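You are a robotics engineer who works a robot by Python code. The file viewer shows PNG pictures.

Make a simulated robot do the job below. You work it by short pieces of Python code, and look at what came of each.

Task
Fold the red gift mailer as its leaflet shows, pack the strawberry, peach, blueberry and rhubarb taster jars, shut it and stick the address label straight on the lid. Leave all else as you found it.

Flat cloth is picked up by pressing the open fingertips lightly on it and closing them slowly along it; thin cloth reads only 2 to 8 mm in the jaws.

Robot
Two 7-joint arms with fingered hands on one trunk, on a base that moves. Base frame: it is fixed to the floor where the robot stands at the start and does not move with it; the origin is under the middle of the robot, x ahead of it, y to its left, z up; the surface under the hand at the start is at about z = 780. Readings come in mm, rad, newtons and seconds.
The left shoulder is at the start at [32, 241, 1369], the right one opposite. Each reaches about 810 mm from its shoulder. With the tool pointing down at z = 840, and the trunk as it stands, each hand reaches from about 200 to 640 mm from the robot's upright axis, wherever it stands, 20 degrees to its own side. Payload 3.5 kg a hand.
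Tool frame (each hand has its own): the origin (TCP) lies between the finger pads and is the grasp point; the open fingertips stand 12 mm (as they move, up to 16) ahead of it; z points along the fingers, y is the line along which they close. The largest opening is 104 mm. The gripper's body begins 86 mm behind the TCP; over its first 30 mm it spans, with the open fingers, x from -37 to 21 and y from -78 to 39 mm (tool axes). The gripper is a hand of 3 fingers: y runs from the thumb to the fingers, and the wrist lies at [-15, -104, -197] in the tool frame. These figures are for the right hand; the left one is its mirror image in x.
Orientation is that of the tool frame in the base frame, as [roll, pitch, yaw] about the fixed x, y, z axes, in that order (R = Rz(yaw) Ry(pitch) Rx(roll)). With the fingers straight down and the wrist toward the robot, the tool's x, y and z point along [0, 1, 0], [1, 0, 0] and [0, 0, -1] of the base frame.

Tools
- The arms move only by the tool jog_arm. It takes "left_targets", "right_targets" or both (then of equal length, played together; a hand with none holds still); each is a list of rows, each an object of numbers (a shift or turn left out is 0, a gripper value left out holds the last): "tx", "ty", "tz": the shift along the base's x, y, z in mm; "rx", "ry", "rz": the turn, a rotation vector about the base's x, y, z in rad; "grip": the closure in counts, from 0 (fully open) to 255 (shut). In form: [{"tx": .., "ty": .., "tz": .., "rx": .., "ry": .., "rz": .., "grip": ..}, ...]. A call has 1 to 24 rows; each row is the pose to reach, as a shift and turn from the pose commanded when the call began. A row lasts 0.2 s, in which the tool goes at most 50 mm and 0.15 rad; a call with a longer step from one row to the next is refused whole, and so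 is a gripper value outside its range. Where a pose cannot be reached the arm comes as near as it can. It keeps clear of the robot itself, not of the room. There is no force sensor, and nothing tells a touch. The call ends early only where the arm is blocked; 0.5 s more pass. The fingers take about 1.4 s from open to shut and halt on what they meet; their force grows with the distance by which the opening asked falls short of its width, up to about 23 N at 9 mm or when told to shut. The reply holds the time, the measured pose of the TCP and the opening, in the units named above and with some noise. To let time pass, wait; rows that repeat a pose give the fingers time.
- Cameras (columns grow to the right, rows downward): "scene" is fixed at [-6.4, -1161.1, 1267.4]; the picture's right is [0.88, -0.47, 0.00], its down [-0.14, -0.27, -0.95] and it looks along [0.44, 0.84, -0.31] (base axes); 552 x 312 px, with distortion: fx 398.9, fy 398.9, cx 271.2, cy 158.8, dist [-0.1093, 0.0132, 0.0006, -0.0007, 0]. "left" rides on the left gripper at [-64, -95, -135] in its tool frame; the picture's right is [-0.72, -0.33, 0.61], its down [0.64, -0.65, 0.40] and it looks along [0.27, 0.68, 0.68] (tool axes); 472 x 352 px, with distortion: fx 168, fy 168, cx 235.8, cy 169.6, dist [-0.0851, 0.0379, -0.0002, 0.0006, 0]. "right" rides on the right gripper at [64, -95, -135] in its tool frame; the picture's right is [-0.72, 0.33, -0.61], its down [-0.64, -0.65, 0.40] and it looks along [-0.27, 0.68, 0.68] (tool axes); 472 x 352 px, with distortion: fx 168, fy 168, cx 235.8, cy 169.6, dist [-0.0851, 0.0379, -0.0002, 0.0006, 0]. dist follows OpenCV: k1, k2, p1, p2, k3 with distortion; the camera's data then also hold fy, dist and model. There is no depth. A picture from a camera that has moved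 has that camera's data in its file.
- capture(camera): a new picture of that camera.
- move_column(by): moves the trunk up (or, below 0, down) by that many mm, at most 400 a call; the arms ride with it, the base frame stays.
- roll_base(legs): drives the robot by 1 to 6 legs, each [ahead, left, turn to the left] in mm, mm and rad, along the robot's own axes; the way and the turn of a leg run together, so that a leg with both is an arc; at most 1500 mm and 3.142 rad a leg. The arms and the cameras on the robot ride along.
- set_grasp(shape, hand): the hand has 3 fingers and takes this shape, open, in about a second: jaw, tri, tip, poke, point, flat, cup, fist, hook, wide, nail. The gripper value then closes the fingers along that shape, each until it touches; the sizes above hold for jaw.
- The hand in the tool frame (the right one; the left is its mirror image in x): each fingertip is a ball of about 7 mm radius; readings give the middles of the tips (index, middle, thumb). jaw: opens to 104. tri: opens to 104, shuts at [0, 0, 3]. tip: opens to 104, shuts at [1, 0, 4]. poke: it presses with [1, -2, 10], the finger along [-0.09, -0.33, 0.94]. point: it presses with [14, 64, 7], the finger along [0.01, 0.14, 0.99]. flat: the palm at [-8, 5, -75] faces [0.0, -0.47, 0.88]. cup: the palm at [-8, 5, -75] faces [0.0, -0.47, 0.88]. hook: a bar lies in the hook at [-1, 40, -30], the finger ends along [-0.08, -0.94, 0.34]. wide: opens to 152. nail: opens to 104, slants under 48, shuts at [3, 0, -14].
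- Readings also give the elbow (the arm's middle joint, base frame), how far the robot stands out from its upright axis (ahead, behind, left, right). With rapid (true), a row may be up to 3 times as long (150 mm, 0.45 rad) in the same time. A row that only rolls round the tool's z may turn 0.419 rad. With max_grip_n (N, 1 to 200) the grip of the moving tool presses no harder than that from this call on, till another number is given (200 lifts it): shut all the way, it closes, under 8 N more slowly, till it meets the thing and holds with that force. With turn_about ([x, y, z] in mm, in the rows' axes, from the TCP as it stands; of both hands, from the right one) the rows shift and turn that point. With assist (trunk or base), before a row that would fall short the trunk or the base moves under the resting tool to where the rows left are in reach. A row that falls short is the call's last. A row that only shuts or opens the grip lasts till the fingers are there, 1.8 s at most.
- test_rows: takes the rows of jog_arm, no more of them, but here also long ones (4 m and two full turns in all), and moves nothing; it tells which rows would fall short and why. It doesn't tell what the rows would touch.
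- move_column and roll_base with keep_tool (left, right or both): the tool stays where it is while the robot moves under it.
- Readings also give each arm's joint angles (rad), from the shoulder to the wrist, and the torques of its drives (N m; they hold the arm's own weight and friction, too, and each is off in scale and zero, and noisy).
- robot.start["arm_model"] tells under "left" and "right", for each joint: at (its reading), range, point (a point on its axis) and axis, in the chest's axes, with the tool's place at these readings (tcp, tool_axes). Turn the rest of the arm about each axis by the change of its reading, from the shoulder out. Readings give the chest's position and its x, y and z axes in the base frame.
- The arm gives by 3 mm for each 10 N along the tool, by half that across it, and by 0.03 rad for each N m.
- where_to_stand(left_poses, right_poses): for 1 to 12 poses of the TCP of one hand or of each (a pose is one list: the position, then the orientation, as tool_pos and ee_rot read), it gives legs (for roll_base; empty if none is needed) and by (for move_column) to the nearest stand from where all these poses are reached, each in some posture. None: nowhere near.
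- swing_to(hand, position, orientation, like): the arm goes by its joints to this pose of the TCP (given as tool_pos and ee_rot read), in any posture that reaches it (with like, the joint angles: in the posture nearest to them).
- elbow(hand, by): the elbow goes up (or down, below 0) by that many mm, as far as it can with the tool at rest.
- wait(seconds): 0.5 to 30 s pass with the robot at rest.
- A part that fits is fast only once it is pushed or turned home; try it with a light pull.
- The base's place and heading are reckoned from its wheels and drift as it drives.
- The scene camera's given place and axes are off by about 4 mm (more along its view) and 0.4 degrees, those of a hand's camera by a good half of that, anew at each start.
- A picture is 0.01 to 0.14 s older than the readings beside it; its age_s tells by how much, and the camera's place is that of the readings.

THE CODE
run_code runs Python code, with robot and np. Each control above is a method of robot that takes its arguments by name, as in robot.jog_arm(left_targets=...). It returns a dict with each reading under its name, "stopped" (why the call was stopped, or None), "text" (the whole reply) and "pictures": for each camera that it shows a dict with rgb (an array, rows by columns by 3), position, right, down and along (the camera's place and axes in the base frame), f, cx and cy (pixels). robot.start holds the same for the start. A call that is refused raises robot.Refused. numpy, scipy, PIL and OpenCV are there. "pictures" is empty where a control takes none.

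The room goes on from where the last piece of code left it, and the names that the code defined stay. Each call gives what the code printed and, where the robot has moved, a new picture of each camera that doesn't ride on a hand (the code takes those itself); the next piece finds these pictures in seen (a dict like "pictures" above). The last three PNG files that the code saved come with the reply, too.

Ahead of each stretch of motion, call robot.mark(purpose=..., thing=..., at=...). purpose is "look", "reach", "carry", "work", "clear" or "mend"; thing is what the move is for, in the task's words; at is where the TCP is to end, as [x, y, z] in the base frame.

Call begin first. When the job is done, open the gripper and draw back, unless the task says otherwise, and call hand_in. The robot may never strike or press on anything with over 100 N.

Request:
begin()

```text
The code runs in /workdir/runs/start0.
t: 0.0
left_tool_pos: [355.7, 204.6, 1077.1]
left_ee_rot: [-3.14, 0.002, 1.572]
left_gripper_width: 103.7
left_shape: jaw
left_fingertips: [[-5.5, 57.6, 3.0], [10.7, 58.9, 4.2], [0.1, -59.1, 2.1]]
left_joint angles: [0.087, 0.284, -0.232, 2.496, 0.101, -1.852, 0.38]
left_joint torques: [4.99, 1.23, 1.68, 3.25, -0.17, 0.6, -0.01]
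left_elbow: [76.9, 318.3, 1080.0]
right_tool_pos: [440.5, -161.6, 1056.9]
right_ee_rot: [3.141, 0.001, 1.571]
right_gripper_width: 103.6
right_shape: jaw
right_fingertips: [[6.5, 58.9, 3.4], [-11.1, 58.8, 3.8], [-0.1, -58.8, 2.6]]
right_joint angles: [0.372, 0.325, -0.469, 2.131, 0.136, -1.707, 0.567]
right_joint torques: [8.36, 0.37, 2.54, 4.31, -0.24, 0.54, 0.1]
right_elbow: [152.5, -321.5, 1100.4]
trunk travel left (down, up): [-464.0, 290.0]
robot x, y, heading: [-2.8, 1.6, -0.0]
stands out: [517.0, 240.0, 381.0, 392.0]
chest position: [12.2, 0.7, 1368.5]
chest axes: [[0.9994, 0.0, -0.0339], [0.0, 1.0, 0.0], [0.0339, 0.0, 0.9994]]
at 0 s; pictures: scene
```

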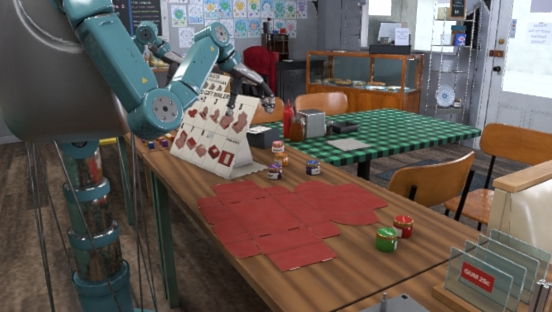

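```python
import numpy as np, cv2
from PIL import Image
print(robot.start.keys())
for k,v in robot.start.items():
    if k not in('pictures',): print(k, v)
def save(p,name,s=2):
    im=Image.fromarray(p['rgb']); im=im.resize((im.width*s,im.height*s),Image.LANCZOS); im.save(name)
P={}
for c in ['scene','left','right']:
    r=robot.capture(camera=c)
    P[c]=r['pictures'][c]
    print(c,{k:v for k,v in P[c].items() if k!='rgb'})
    save(P[c],c+'.png',3)
```

```text
dict_keys(['stopped', 'text', 't', 'left_tool_pos', 'left_ee_rot', 'left_gripper_width', 'left_shape', 'left_fingertips', 'left_joint angles', 'left_joint torques', 'left_elbow', 'right_tool_pos', 'right_ee_rot', 'right_gripper_width', 'right_shape', 'right_fingertips', 'right_joint angles', 'right_joint torques', 'right_elbow', 'trunk travel left (down, up)', 'robot x, y, heading', 'stands out', 'chest position', 'chest axes', 'pictures', 'arm_model'])
stopped None
text t: 0.0
left_tool_pos: [355.7, 204.6, 1077.1]
left_ee_rot: [-3.14, 0.002, 1.572]
left_gripper_width: 103.7
left_shape: jaw
left_fingertips: [[-5.5, 57.6, 3.0], [10.7, 58.9, 4.2], [0.1, -59.1, 2.1]]
left_joint angles: [0.087, 0.284, -0.232, 2.496, 0.101, -1.852, 0.38]
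left_joint torques: [4.99, 1.23, 1.68, 3.25, -0.17, 0.6, -0.01]
left_elbow: [76.9, 318.3, 1080.0]
right_tool_pos: [440.5, -161.6, 1056.9]
right_ee_rot: [3.141, 0.001, 1.571]
right_gripper_width: 103.6
right_shape: jaw
right_fingertips: [[6.5, 58.9, 3.4], [-11.1, 58.8, 3.8], [-0.1, -58.8, 2.6]]
right_joint angles: [0.372, 0.325, -0.469, 2.131, 0.136, -1.707, 0.567]
right_joint torques: [8.36, 0.37, 2.54, 4.31, -0.24, 0.54, 0.1]
right_elbow: [152.5, -321.5, 1100.4]
trunk travel left (down, up): [-464.0, 290.0]
robot x, y, heading: [-2.8, 1.6, -0.0]
stands out: [517.0, 240.0, 381.0, 392.0]
chest position: [12.2, 0.7, 1368.5]
chest axes: [[0.9994, 0.0, -0.0339], [0.0, 1.0, 0.0], [0.0339, 0.0, 0.9994]]
t 0.0
left_tool_pos [355.7, 204.6, 1077.1]
left_ee_rot [-3.14, 0.002, 1.572]
left_gripper_width 103.7
left_shape jaw
left_fingertips [[-5.5, 57.6, 3.0], [10.7, 58.9, 4.2], [0.1, -59.1, 2.1]]
left_joint angles [0.087, 0.284, -0.232, 2.496, 0.101, -1.852, 0.38]
left_joint torques [4.99, 1.23, 1.68, 3.25, -0.17, 0.6, -0.01]
left_elbow [76.9, 318.3, 1080.0]
right_tool_pos [440.5, -161.6, 1056.9]
right_ee_rot [3.141, 0.001, 1.571]
right_gripper_width 103.6
right_shape jaw
right_fingertips [[6.5, 58.9, 3.4], [-11.1, 58.8, 3.8], [-0.1, -58.8, 2.6]]
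right_joint angles [0.372, 0.325, -0.469, 2.131, 0.136, -1.707, 0.567]
right_joint torques [8.36, 0.37, 2.54, 4.31, -0.24, 0.54, 0.1]
right_elbow [152.5, -321.5, 1100.4]
trunk travel left (down, up) [-464.0, 290.0]
robot x, y, heading [-2.8, 1.6, -0.0]
stands out [517.0, 240.0, 381.0, 392.0]
chest position [12.2, 0.7, 1368.5]
chest axes [[0.9994, 0.0, -0.0339], [0.0, 1.0, 0.0], [0.0339, 0.0, 0.9994]]
arm_model {'left': {'at': [0.08762, 0.28449, -0.23283, 2.49565, 0.10193, -1.85127, 0.38118], 'range': [[-1.15192, 2.96706], [-0.40143, 2.56563], [-2.56563, 2.56563], [0.03491, 2.51327], [-2.86234, 2.86234], [-2.00713, 2.00713], [-3.00197, 3.00197]], 'point': [[20.0, 173.5, 0.0], [20.0, 240.5, 0.0], [27.6, 265.9, -86.5], [73.3, 318.8, -287.8], [143.5, 286.7, -234.7], [241.9, 219.1, -87.8], [276.4, 219.1, -130.6]], 'axis': [[0.0, -1.0, 0.0], [0.9962, 0.0, 0.0874], [-0.0839, -0.2807, 0.9561], [-0.206, -0.9339, -0.2922], [-0.5199, 0.3574, -0.7758], [-0.2893, -0.9282, -0.2338], [-0.6284, 0.0, 0.7779]], 'slides': [False, False, False, False, False, False, False], 'tcp': [352.9, 204.0, -281.5], 'tool_axes': [[0.0, 1.0, 0.0], [0.9994, 0.0, 0.0338], [0.0338, 0.0, -0.9994]]}, 'right': {'at': [0.37263, 0.32411, -0.46984, 2.13122, 0.13596, -1.70728, 0.56758], 'range': [[-1.15192, 2.96706], [-0.40143, 2.56563], [-2.56563, 2.56563], [0.03491, 2.51327], [-2.86234, 2.86234], [-2.00713, 2.00713], [-3.00197, 3.00197]], 'point': [[20.0, -173.5, 0.0], [20.0, -240.5, 0.0], [51.2, -269.3, -79.9], [149.4, -324.2, -260.8], [221.6, -277.9, -223.2], [328.5, -177.1, -103.9], [363.0, -177.1, -146.7]], 'axis': [[0.0, -1.0, 0.0], [-0.9314, 0.0, -0.364], [0.3451, -0.3184, -0.8829], [0.3184, -0.8452, 0.4292], [0.5644, 0.5328, 0.6305], [0.4186, -0.8431, 0.3376], [0.628, 0.0002, -0.7782]], 'slides': [False,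 False, False, False, False, False, False], 'tcp': [439.4, -161.9, -297.5], 'tool_axes': [[-0.0004, 1.0, 0.0], [0.9994, 0.0004, 0.0332], [0.0332, 0.0, -0.9994]]}}
scene {'position': array([   -6.4, -1161.1,  1267.4]), 'right': array([ 0.8842, -0.4671,  0.    ]), 'down': array([-0.1426, -0.27  , -0.9522]), 'along': array([ 0.4448,  0.842 , -0.3054]), 'f': 398.9, 'cx': 271.2, 'cy': 158.8, 'fy': 398.9, 'dist': array([-0.1093,  0.0132,  0.0006, -0.0007,  0.    ]), 'model': 'radial', 'age_s': 0.079}
left {'position': array([ 259.9,  141.4, 1210.5]), 'right': array([-0.3267, -0.7187, -0.6137]), 'down': array([-0.6516,  0.6416, -0.4046]), 'along': array([ 0.6846,  0.2677, -0.678 ]), 'f': 168.0, 'cx': 235.8, 'cy': 169.6, 'fy': 168.0, 'dist': array([-0.0851,  0.0379, -0.0002,  0.0006,  0.    ]), 'model': 'radial', 'age_s': 0.03}
right {'position': array([ 348. ,  -98.4, 1193.1]), 'right': array([ 0.3278, -0.7199,  0.6118]), 'down': array([-0.653 , -0.6406, -0.4039]), 'along': array([ 0.6827, -0.2671, -0.6802]), 'f': 168.0, 'cx': 235.8, 'cy': 169.6, 'fy': 168.0, 'dist': array([-0.0851,  0.0379, -0.0002,  0.0006,  0.    ]), 'model': 'radial', 'age_s': 0.041}
at 0 s; pictures: scene.png, left.png, right.png
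```

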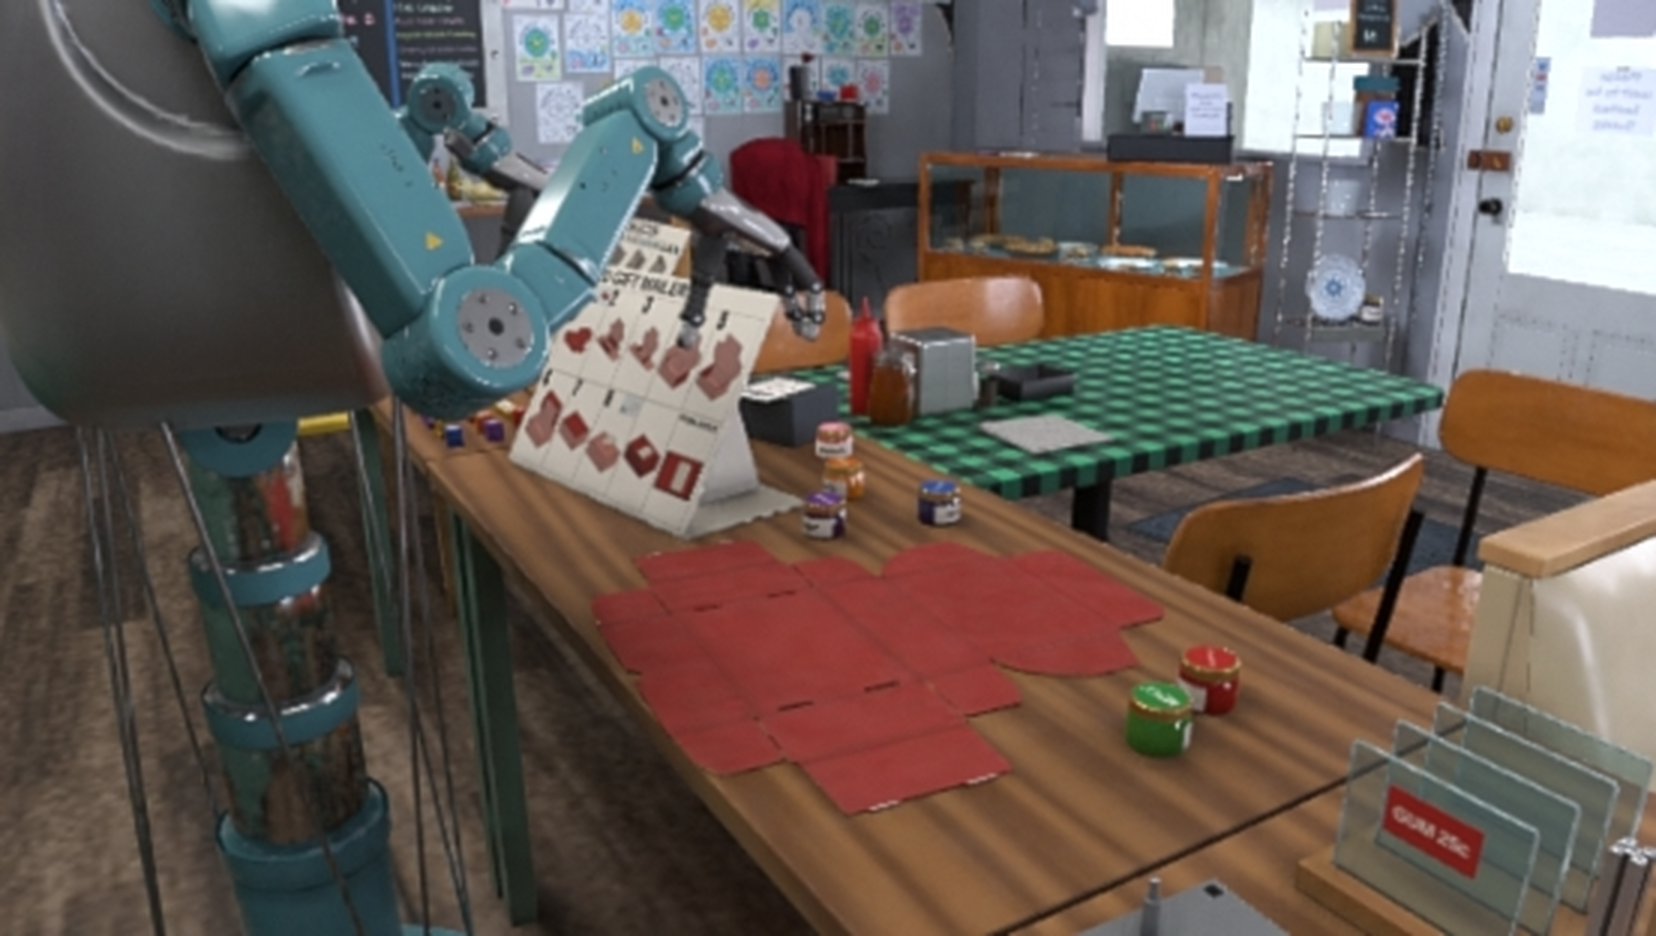

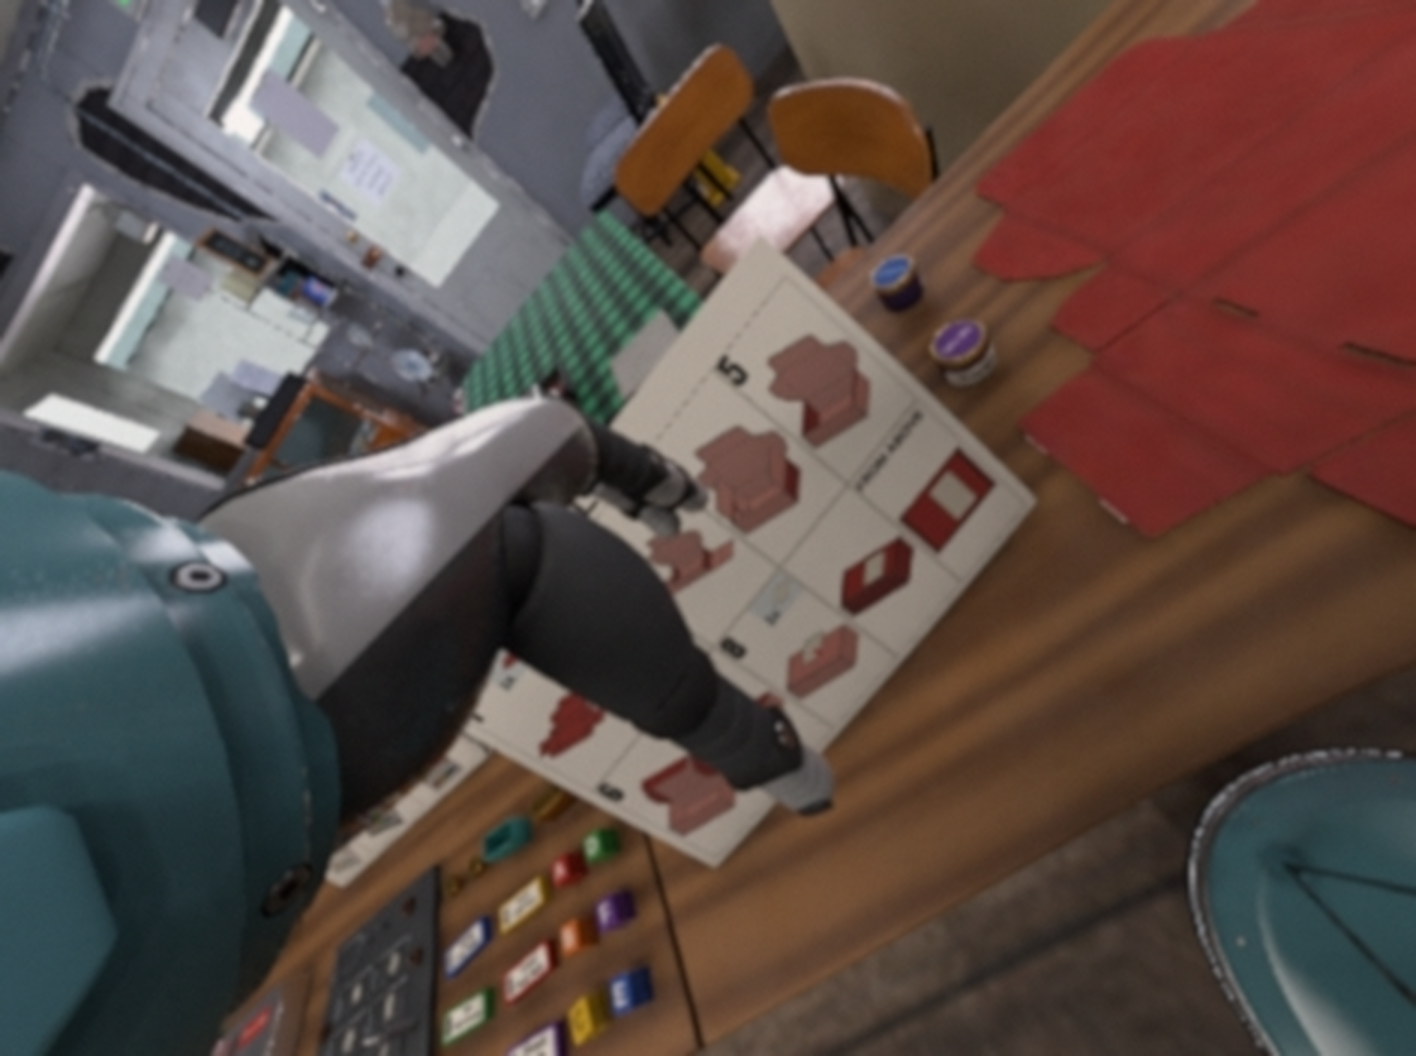

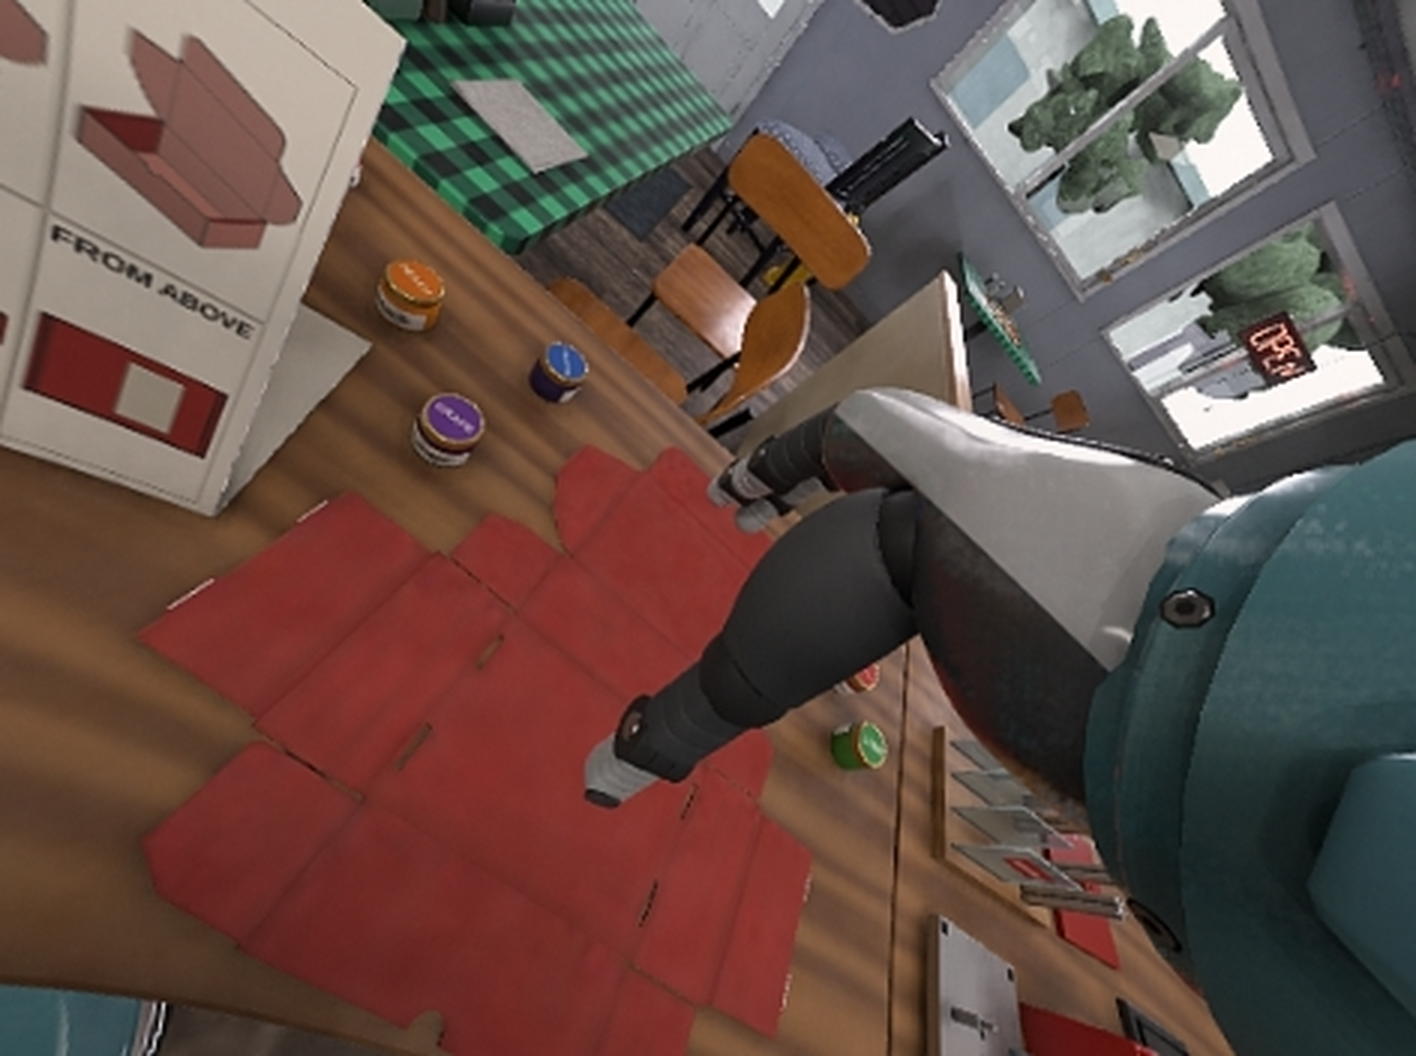

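```python
import os
from scipy.spatial.transform import Rotation as Rot
from PIL import ImageDraw
def camR(p): return np.array([p['right'],p['down'],p['along']])
def Kof(p): return np.array([[p['f'],0,p['cx']],[0,p.get('fy',p['f']),p['cy']],[0,0,1.]])
def proj(p,X):
    X=np.asarray(X,float); sh=X.shape[:-1]
    Y=(X.reshape(-1,3)-p['position'])@camR(p).T
    z=Y[:,2]; x=Y[:,0]/z; y=Y[:,1]/z
    k1,k2,p1,p2,k3=p['dist']; r2=x*x+y*y
    d=1+k1*r2+k2*r2**2+k3*r2**3
    xd=x*d+2*p1*x*y+p2*(r2+2*x*x); yd=y*d+p1*(r2+2*y*y)+2*p2*x*y
    uv=np.stack([p['f']*xd+p['cx'],p['fy']*yd+p['cy']],1)
    uv[(z<=1)|(r2>6)]=-1e4
    return uv.reshape(sh+(2,))
def ray(p,uv):
    uv=np.asarray(uv,float).reshape(-1,1,2)
    n=cv2.undistortPointsIter(uv,Kof(p),np.array(p['dist']),None,None,(3,100,1e-9)).reshape(-1,2)
    d=np.c_[n,np.ones(len(n))]@camR(p)
    return d/np.linalg.norm(d,axis=1)[:,None]
def onz(p,uv,z=780):
    d=ray(p,uv); t=(z-p['position'][2])/d[:,2]
    return np.squeeze(p['position']+d*t[:,None])
def tri(obs):
    A=np.zeros((3,3));b=np.zeros(3)
    for p,uv in obs:
        d=ray(p,uv)[0]; M=np.eye(3)-np.outer(d,d); A+=M;b+=M@p['position']
    X=np.linalg.solve(A,b)
    return X,[np.round(proj(p,X)-uv,1) for p,uv in obs]
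def cap(c,n=1):
    ps=[robot.capture(camera=c)['pictures'][c] for i in range(n)]
    p=dict(ps[0]); 
    if n>1:
        p['rgb']=np.mean([q['rgb'].astype(float) for q in ps],0).round().astype(np.uint8)
        for k in ['position','right','down','along']: p[k]=np.mean([q[k] for q in ps],0)
    return p
def ortho(p,name,x0=200,x1=800,y0=-650,y1=150,z=780,s=2,grid=50,gain=1.0):
    xs=np.arange(x1,x0,-1/s); ys=np.arange(y1,y0,-1/s)
    X,Y=np.meshgrid(xs,ys,indexing='ij')
    uv=proj(p,np.stack([X,Y,np.full_like(X,z)],-1)).astype(np.float32)
    im=cv2.remap(p['rgb'],uv[...,0],uv[...,1],cv2.INTER_CUBIC)
    im=np.clip(im*gain,0,255).astype(np.uint8)
    I=Image.fromarray(im); D=ImageDraw.Draw(I)
    if grid:
        for x in range(int(np.ceil(x0/grid))*grid,int(x1)+1,grid):
            for y in range(int(np.ceil(y0/grid))*grid,int(y1)+1,grid):
                u=(y1-y)*s;v=(x1-x)*s
                D.line([u-3,v,u+3,v],fill=(0,255,255));D.line([u,v-3,u,v+3],fill=(0,255,255))
            D.text((2,(x1-x)*s-12),str(x),fill=(255,255,0))
        for y in range(int(np.ceil(y0/grid))*grid,int(y1)+1,grid): D.text(((y1-y)*s+2,2),str(y),fill=(255,255,0))
    if name: I.save(name)
    return I
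def crop(p,name,u0,v0,u1,v1,s=6,pts=None,gain=1.0):
    im=Image.fromarray(np.clip(p['rgb']*gain,0,255).astype(np.uint8)).crop((u0,v0,u1,v1)).resize(((u1-u0)*s,(v1-v0)*s),Image.BICUBIC)
    D=ImageDraw.Draw(im)
    for u in range((u0+9)//10*10,u1,10):
        D.line([(u-u0+.5)*s,0,(u-u0+.5)*s,5],fill=(255,255,0))
        if u%20==0:D.text(((u-u0)*s-5,6),str(u),fill=(255,255,0))
    for v in range((v0+9)//10*10,v1,10):
        D.line([0,(v-v0+.5)*s,5,(v-v0+.5)*s],fill=(255,255,0))
        if v%20==0:D.text((6,(v-v0)*s-3),str(v),fill=(255,255,0))
    if pts is not None:
        for q in proj(p,np.array(pts,float)):
            x=(q[0]-u0+.5)*s;y=(q[1]-v0+.5)*s
            D.ellipse([x-2,y-2,x+2,y+2],outline=(0,255,0))
    if name: im.save(name)
    return im
P0={c:cap(c,8) for c in ['scene','left','right']}
for c in P0: ortho(P0[c],'o_'+c+'.png',gain=1.3)
```

```text
at 0 s; pictures: o_scene.png, o_left.png, o_right.png
```

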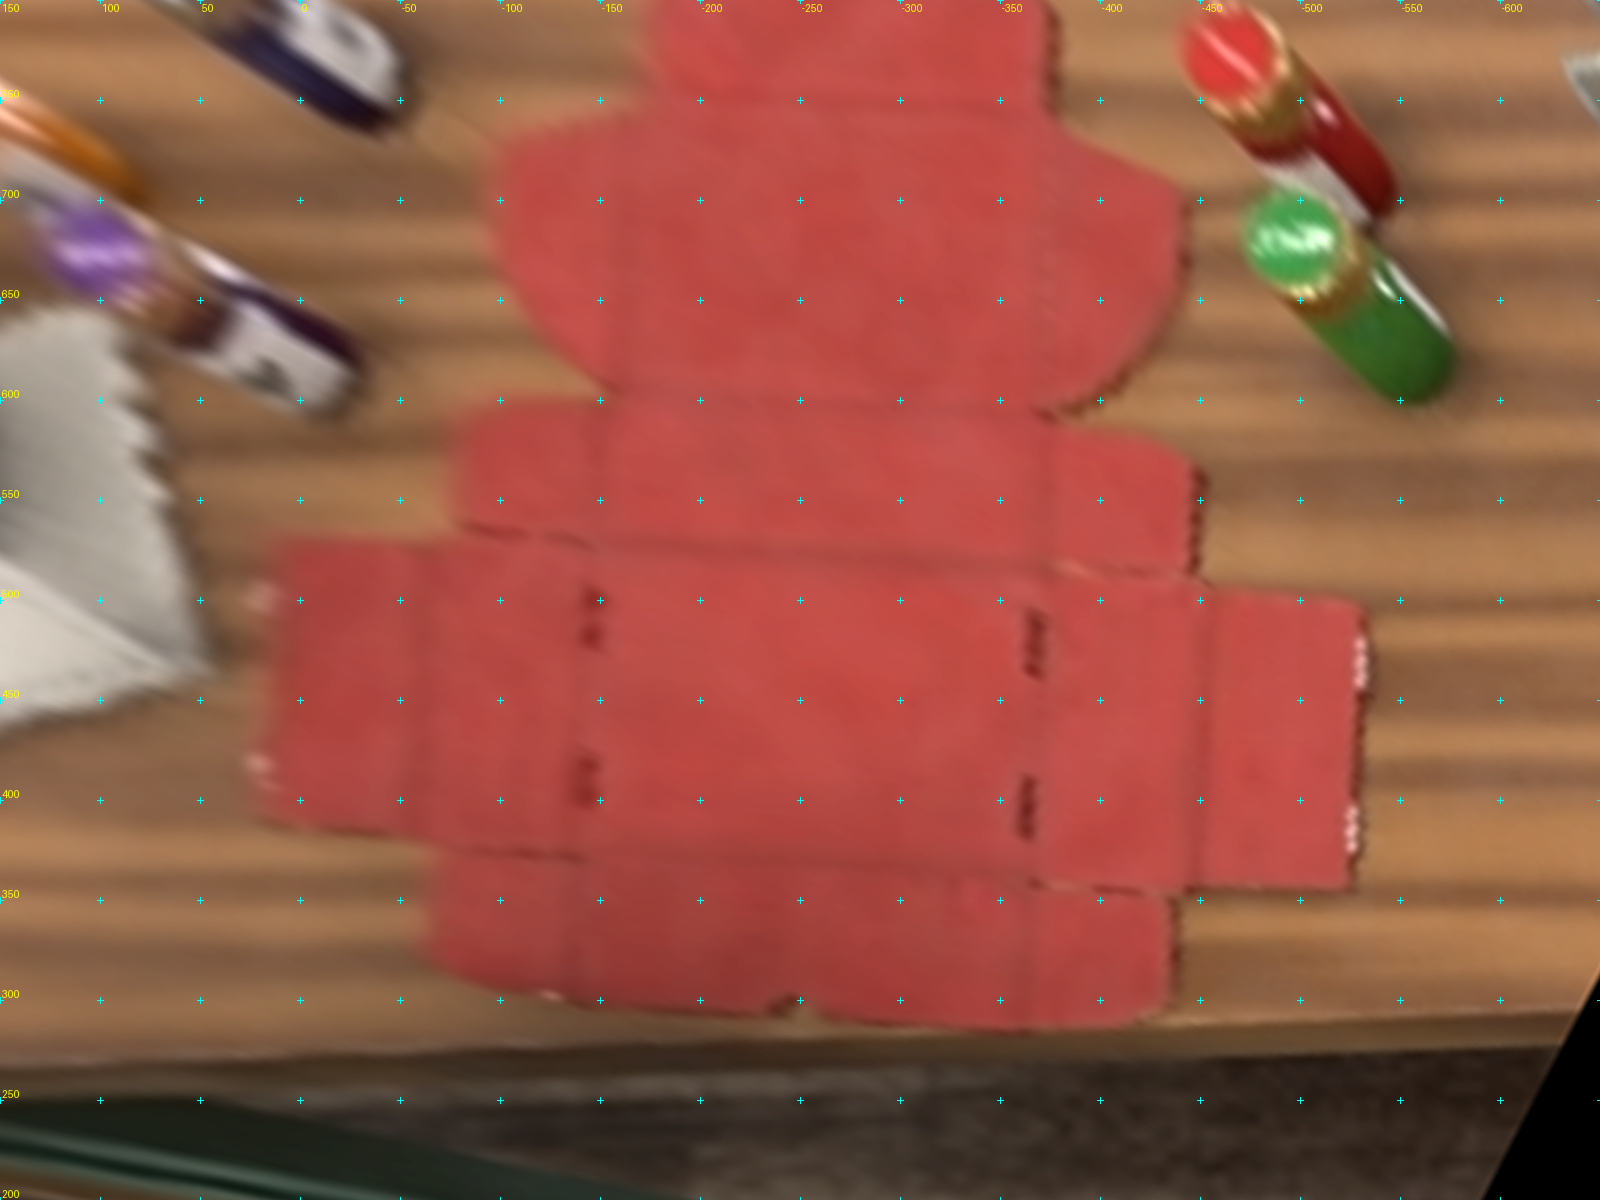

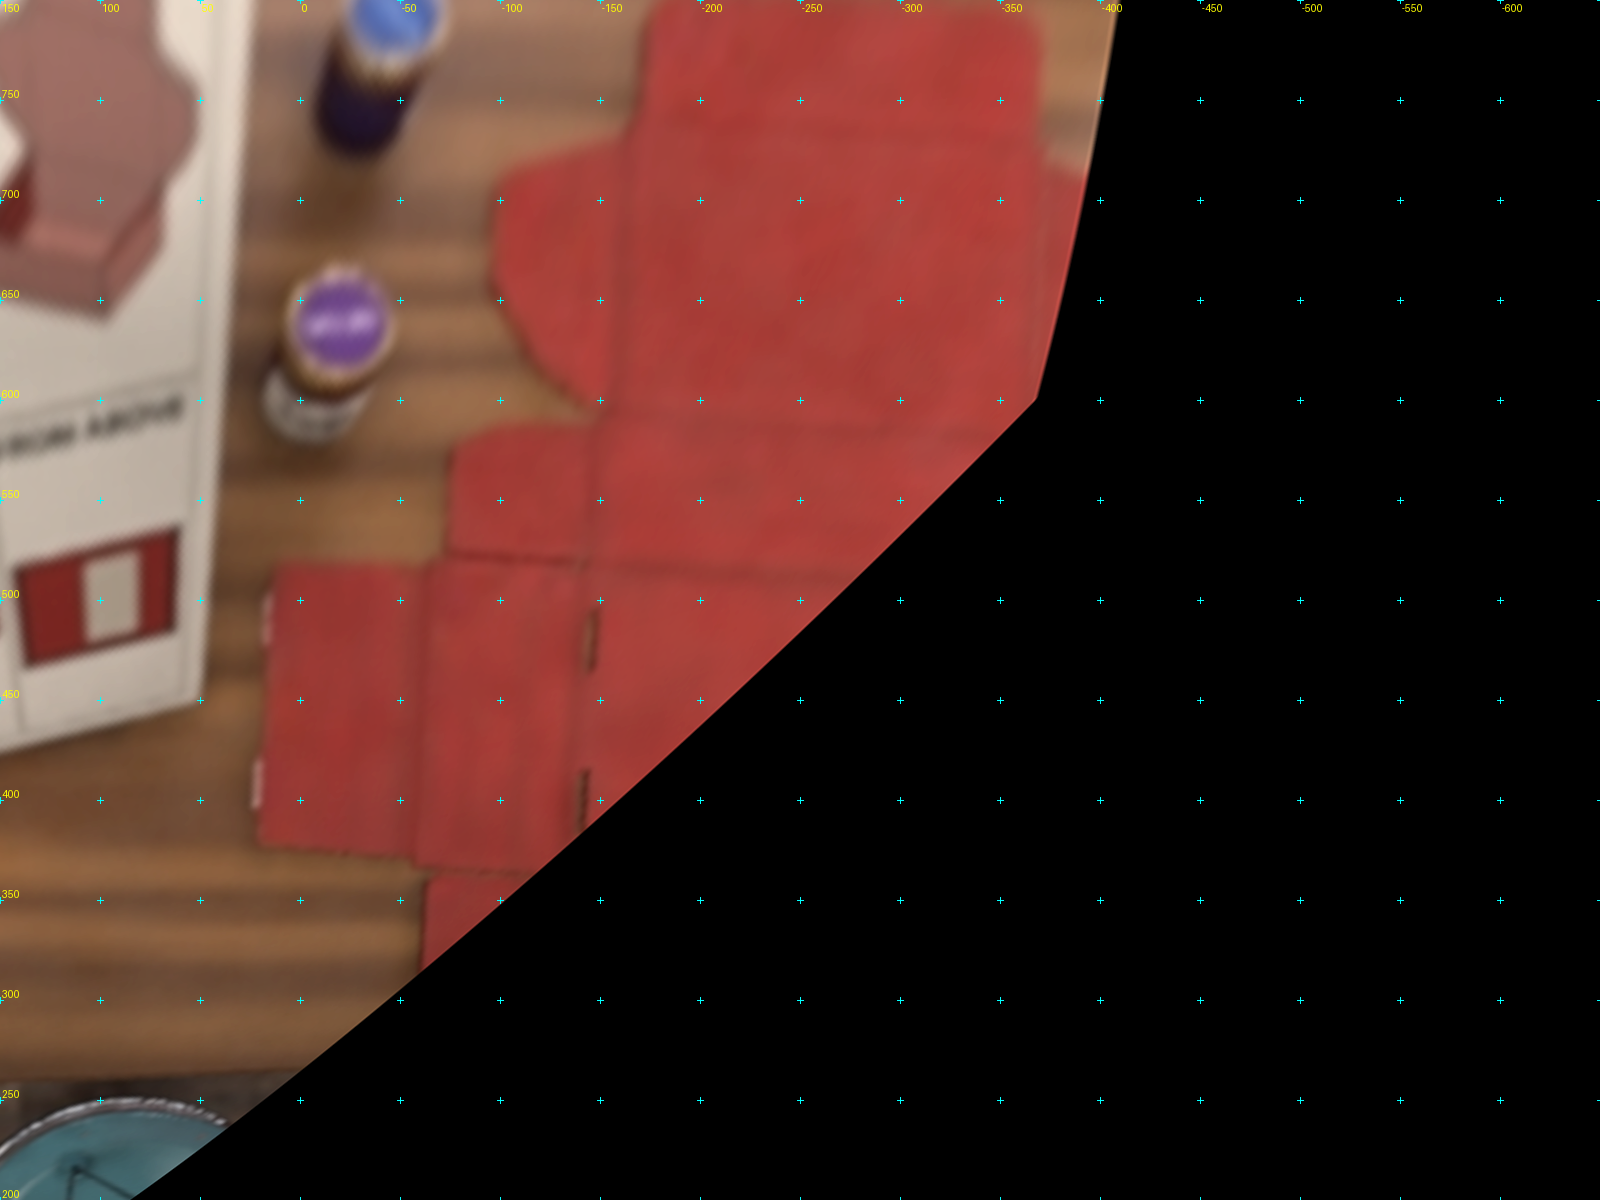

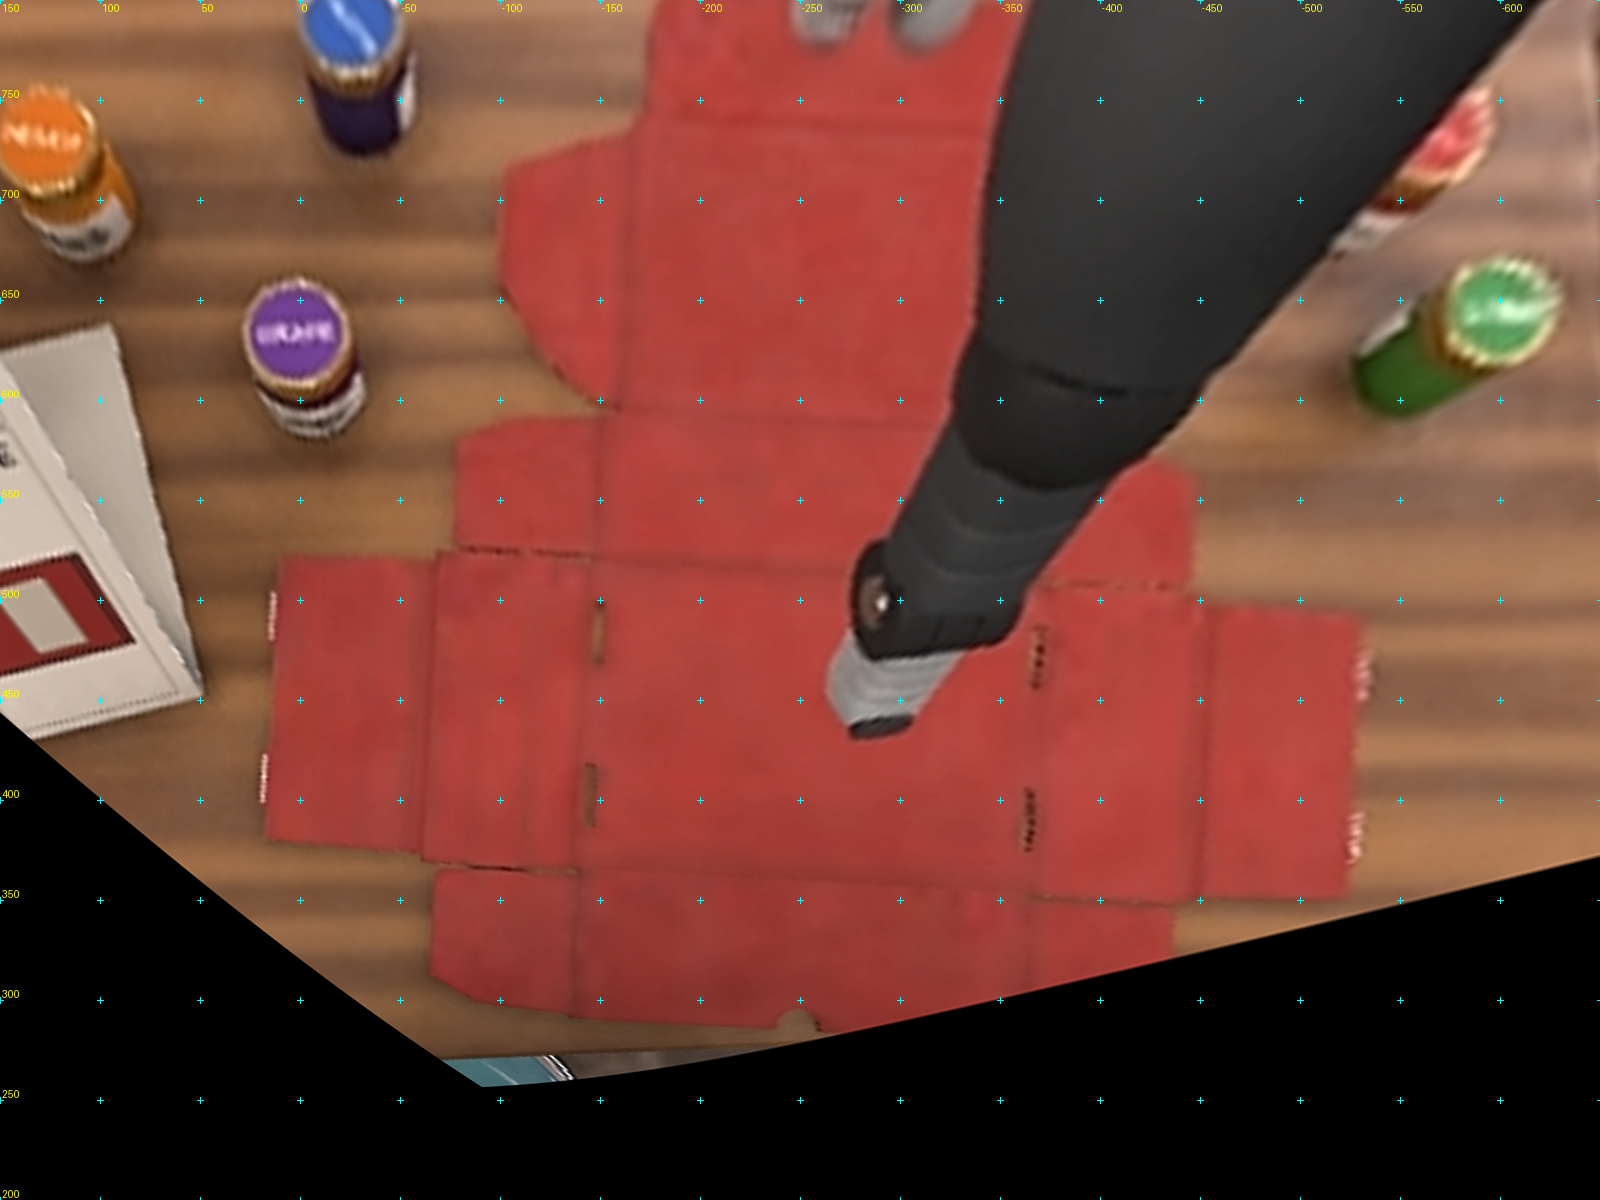

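```python
crop(P0['scene'],'a.png',160,60,340,190,8)
crop(P0['left'],'b.png',145,70,355,300,6,gain=1.3)
crop(P0['right'],'c.png',0,0,200,180,6,gain=1.2)
```

```text
at 0 s; pictures: a.png, b.png, c.png
```

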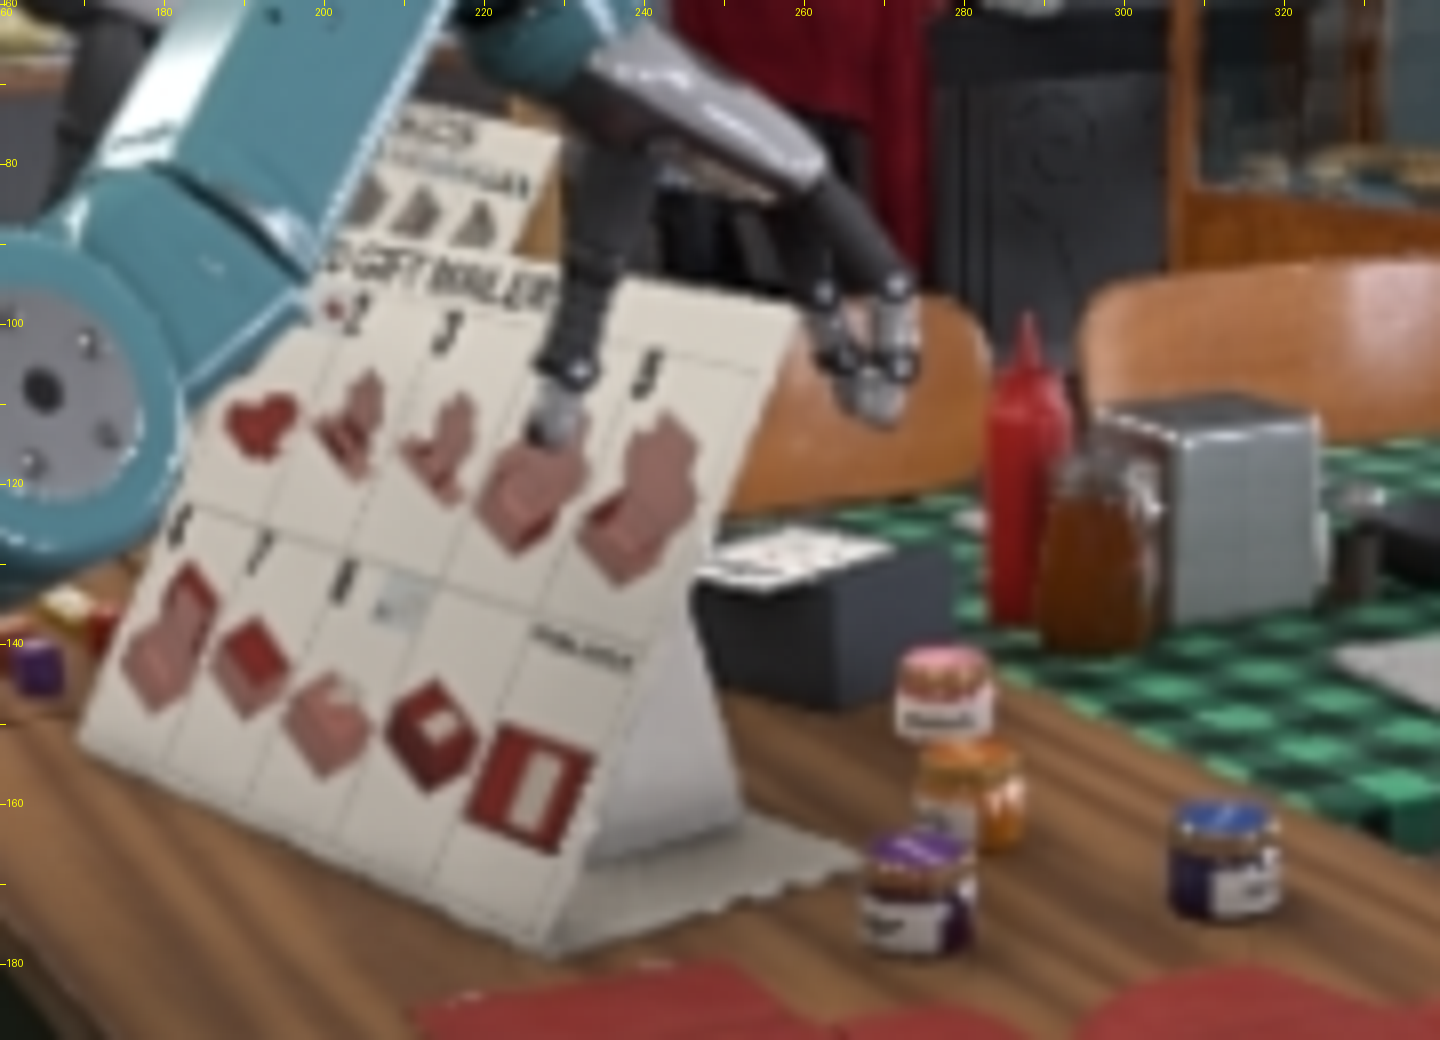

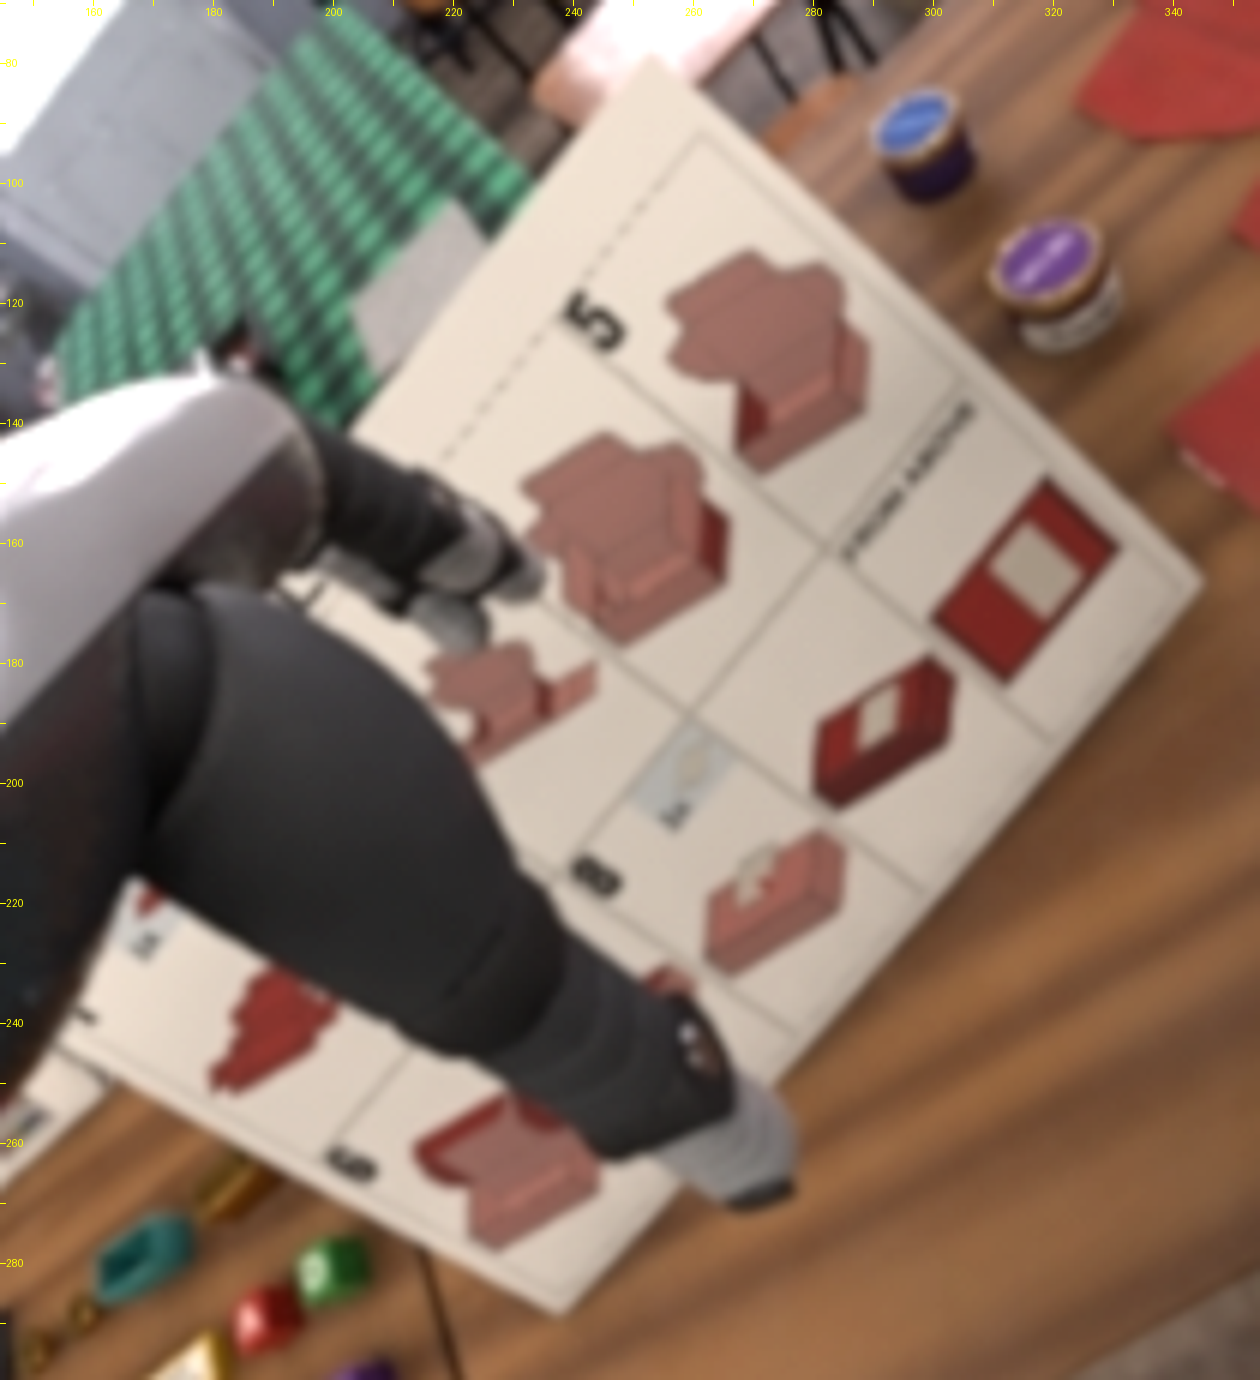

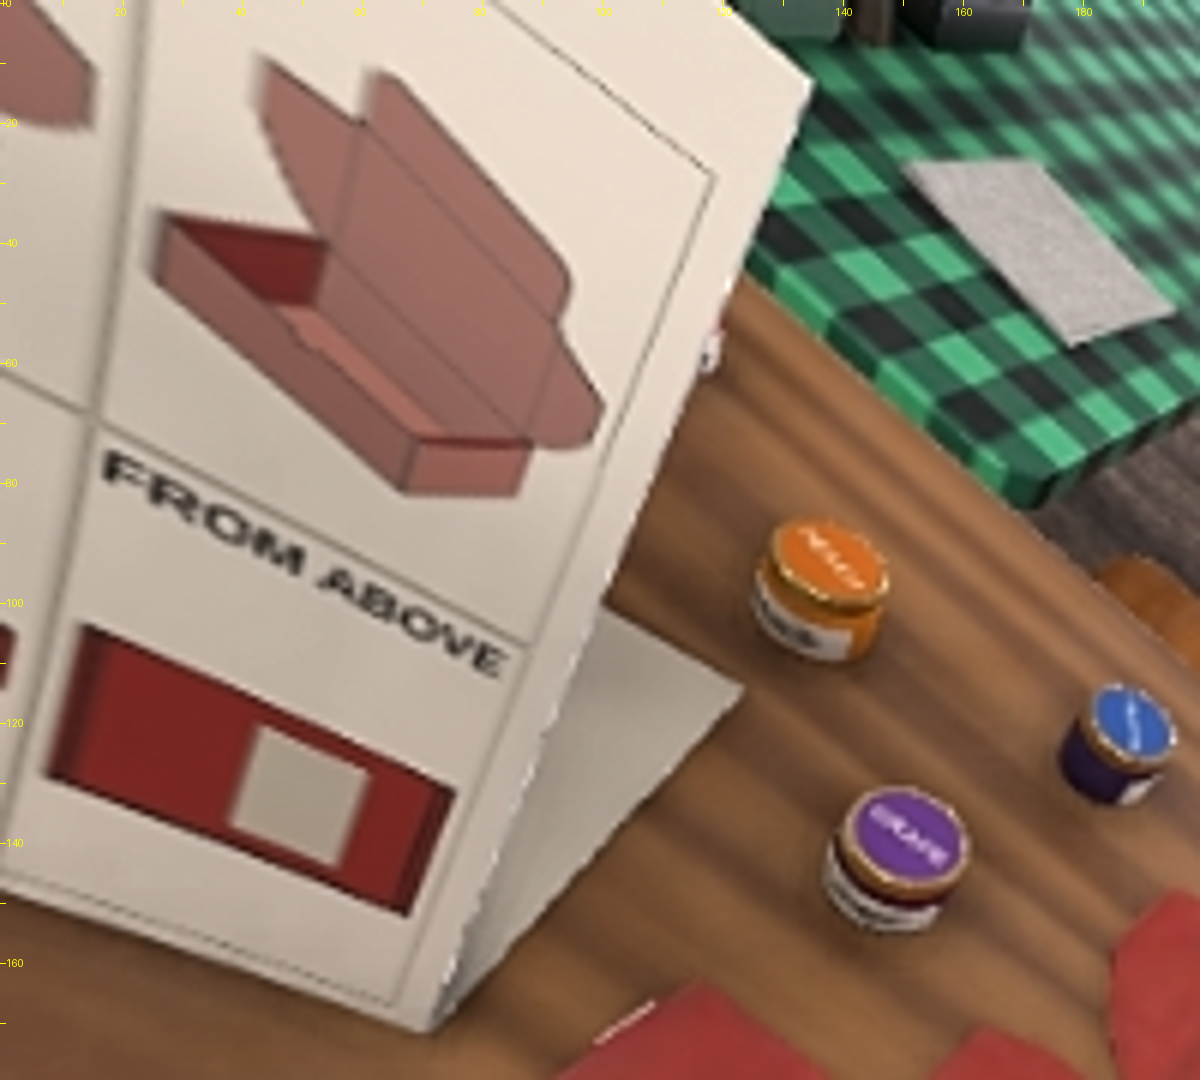

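```python
S,L,R=P0['scene'],P0['left'],P0['right']
br,e=tri([(S,(228.7,179)),(L,(345,166.3)),(R,(70.7,171.2))]);print(br,e)
tr,e=tri([(S,(259.3,98)),(L,(253,78.3)),(R,(134.3,13.3))]);print(tr,e)
bl,e=tri([(S,(169,152)),(L,(237.7,288.5))]);print(bl,e)
def planeview(p,name,o,ex,ey,w,h,s=3,gain=1.2):
    a=np.arange(0,w,1/s);b=np.arange(0,h,1/s)
    A,B=np.meshgrid(a,b)
    X=o+A[...,None]*ex+B[...,None]*ey
    uv=proj(p,X).astype(np.float32)
    im=cv2.remap(p['rgb'],uv[...,0],uv[...,1],cv2.INTER_LANCZOS4)
    I=Image.fromarray(np.clip(im*gain,0,255).astype(np.uint8))
    if name:I.save(name)
    return I
ex=(br-bl);W=np.linalg.norm(ex);ex/=W; ey=br-tr;H=np.linalg.norm(ey);ey/=H
print(W,H,ex@ey)
LF=(bl-ey*H-10*ex-10*ey,ex,ey,W+20,H+20)
for c in P0: planeview(P0[c],'l_'+c+'.png',*LF,s=3.5)
```

```text
[457.65633218  49.17778771 777.88141082] [array([-2.4,  1. ]), array([-1.3, -2. ]), array([ 2.2, -0.8])]
[ 602.15084836   86.2424321  1040.53381033] [array([-0.9,  1.4]), array([-1.4, -1.6]), array([ 1.2, -0.2])]
[354.17326472 457.76026104 783.70677541] [array([-1.5,  0.2]), array([-0.5, -2.6])]
421.5238043565206 302.057504521048 0.01351880641373915
at 0 s; pictures: l_scene.png, l_left.png, l_right.png
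```

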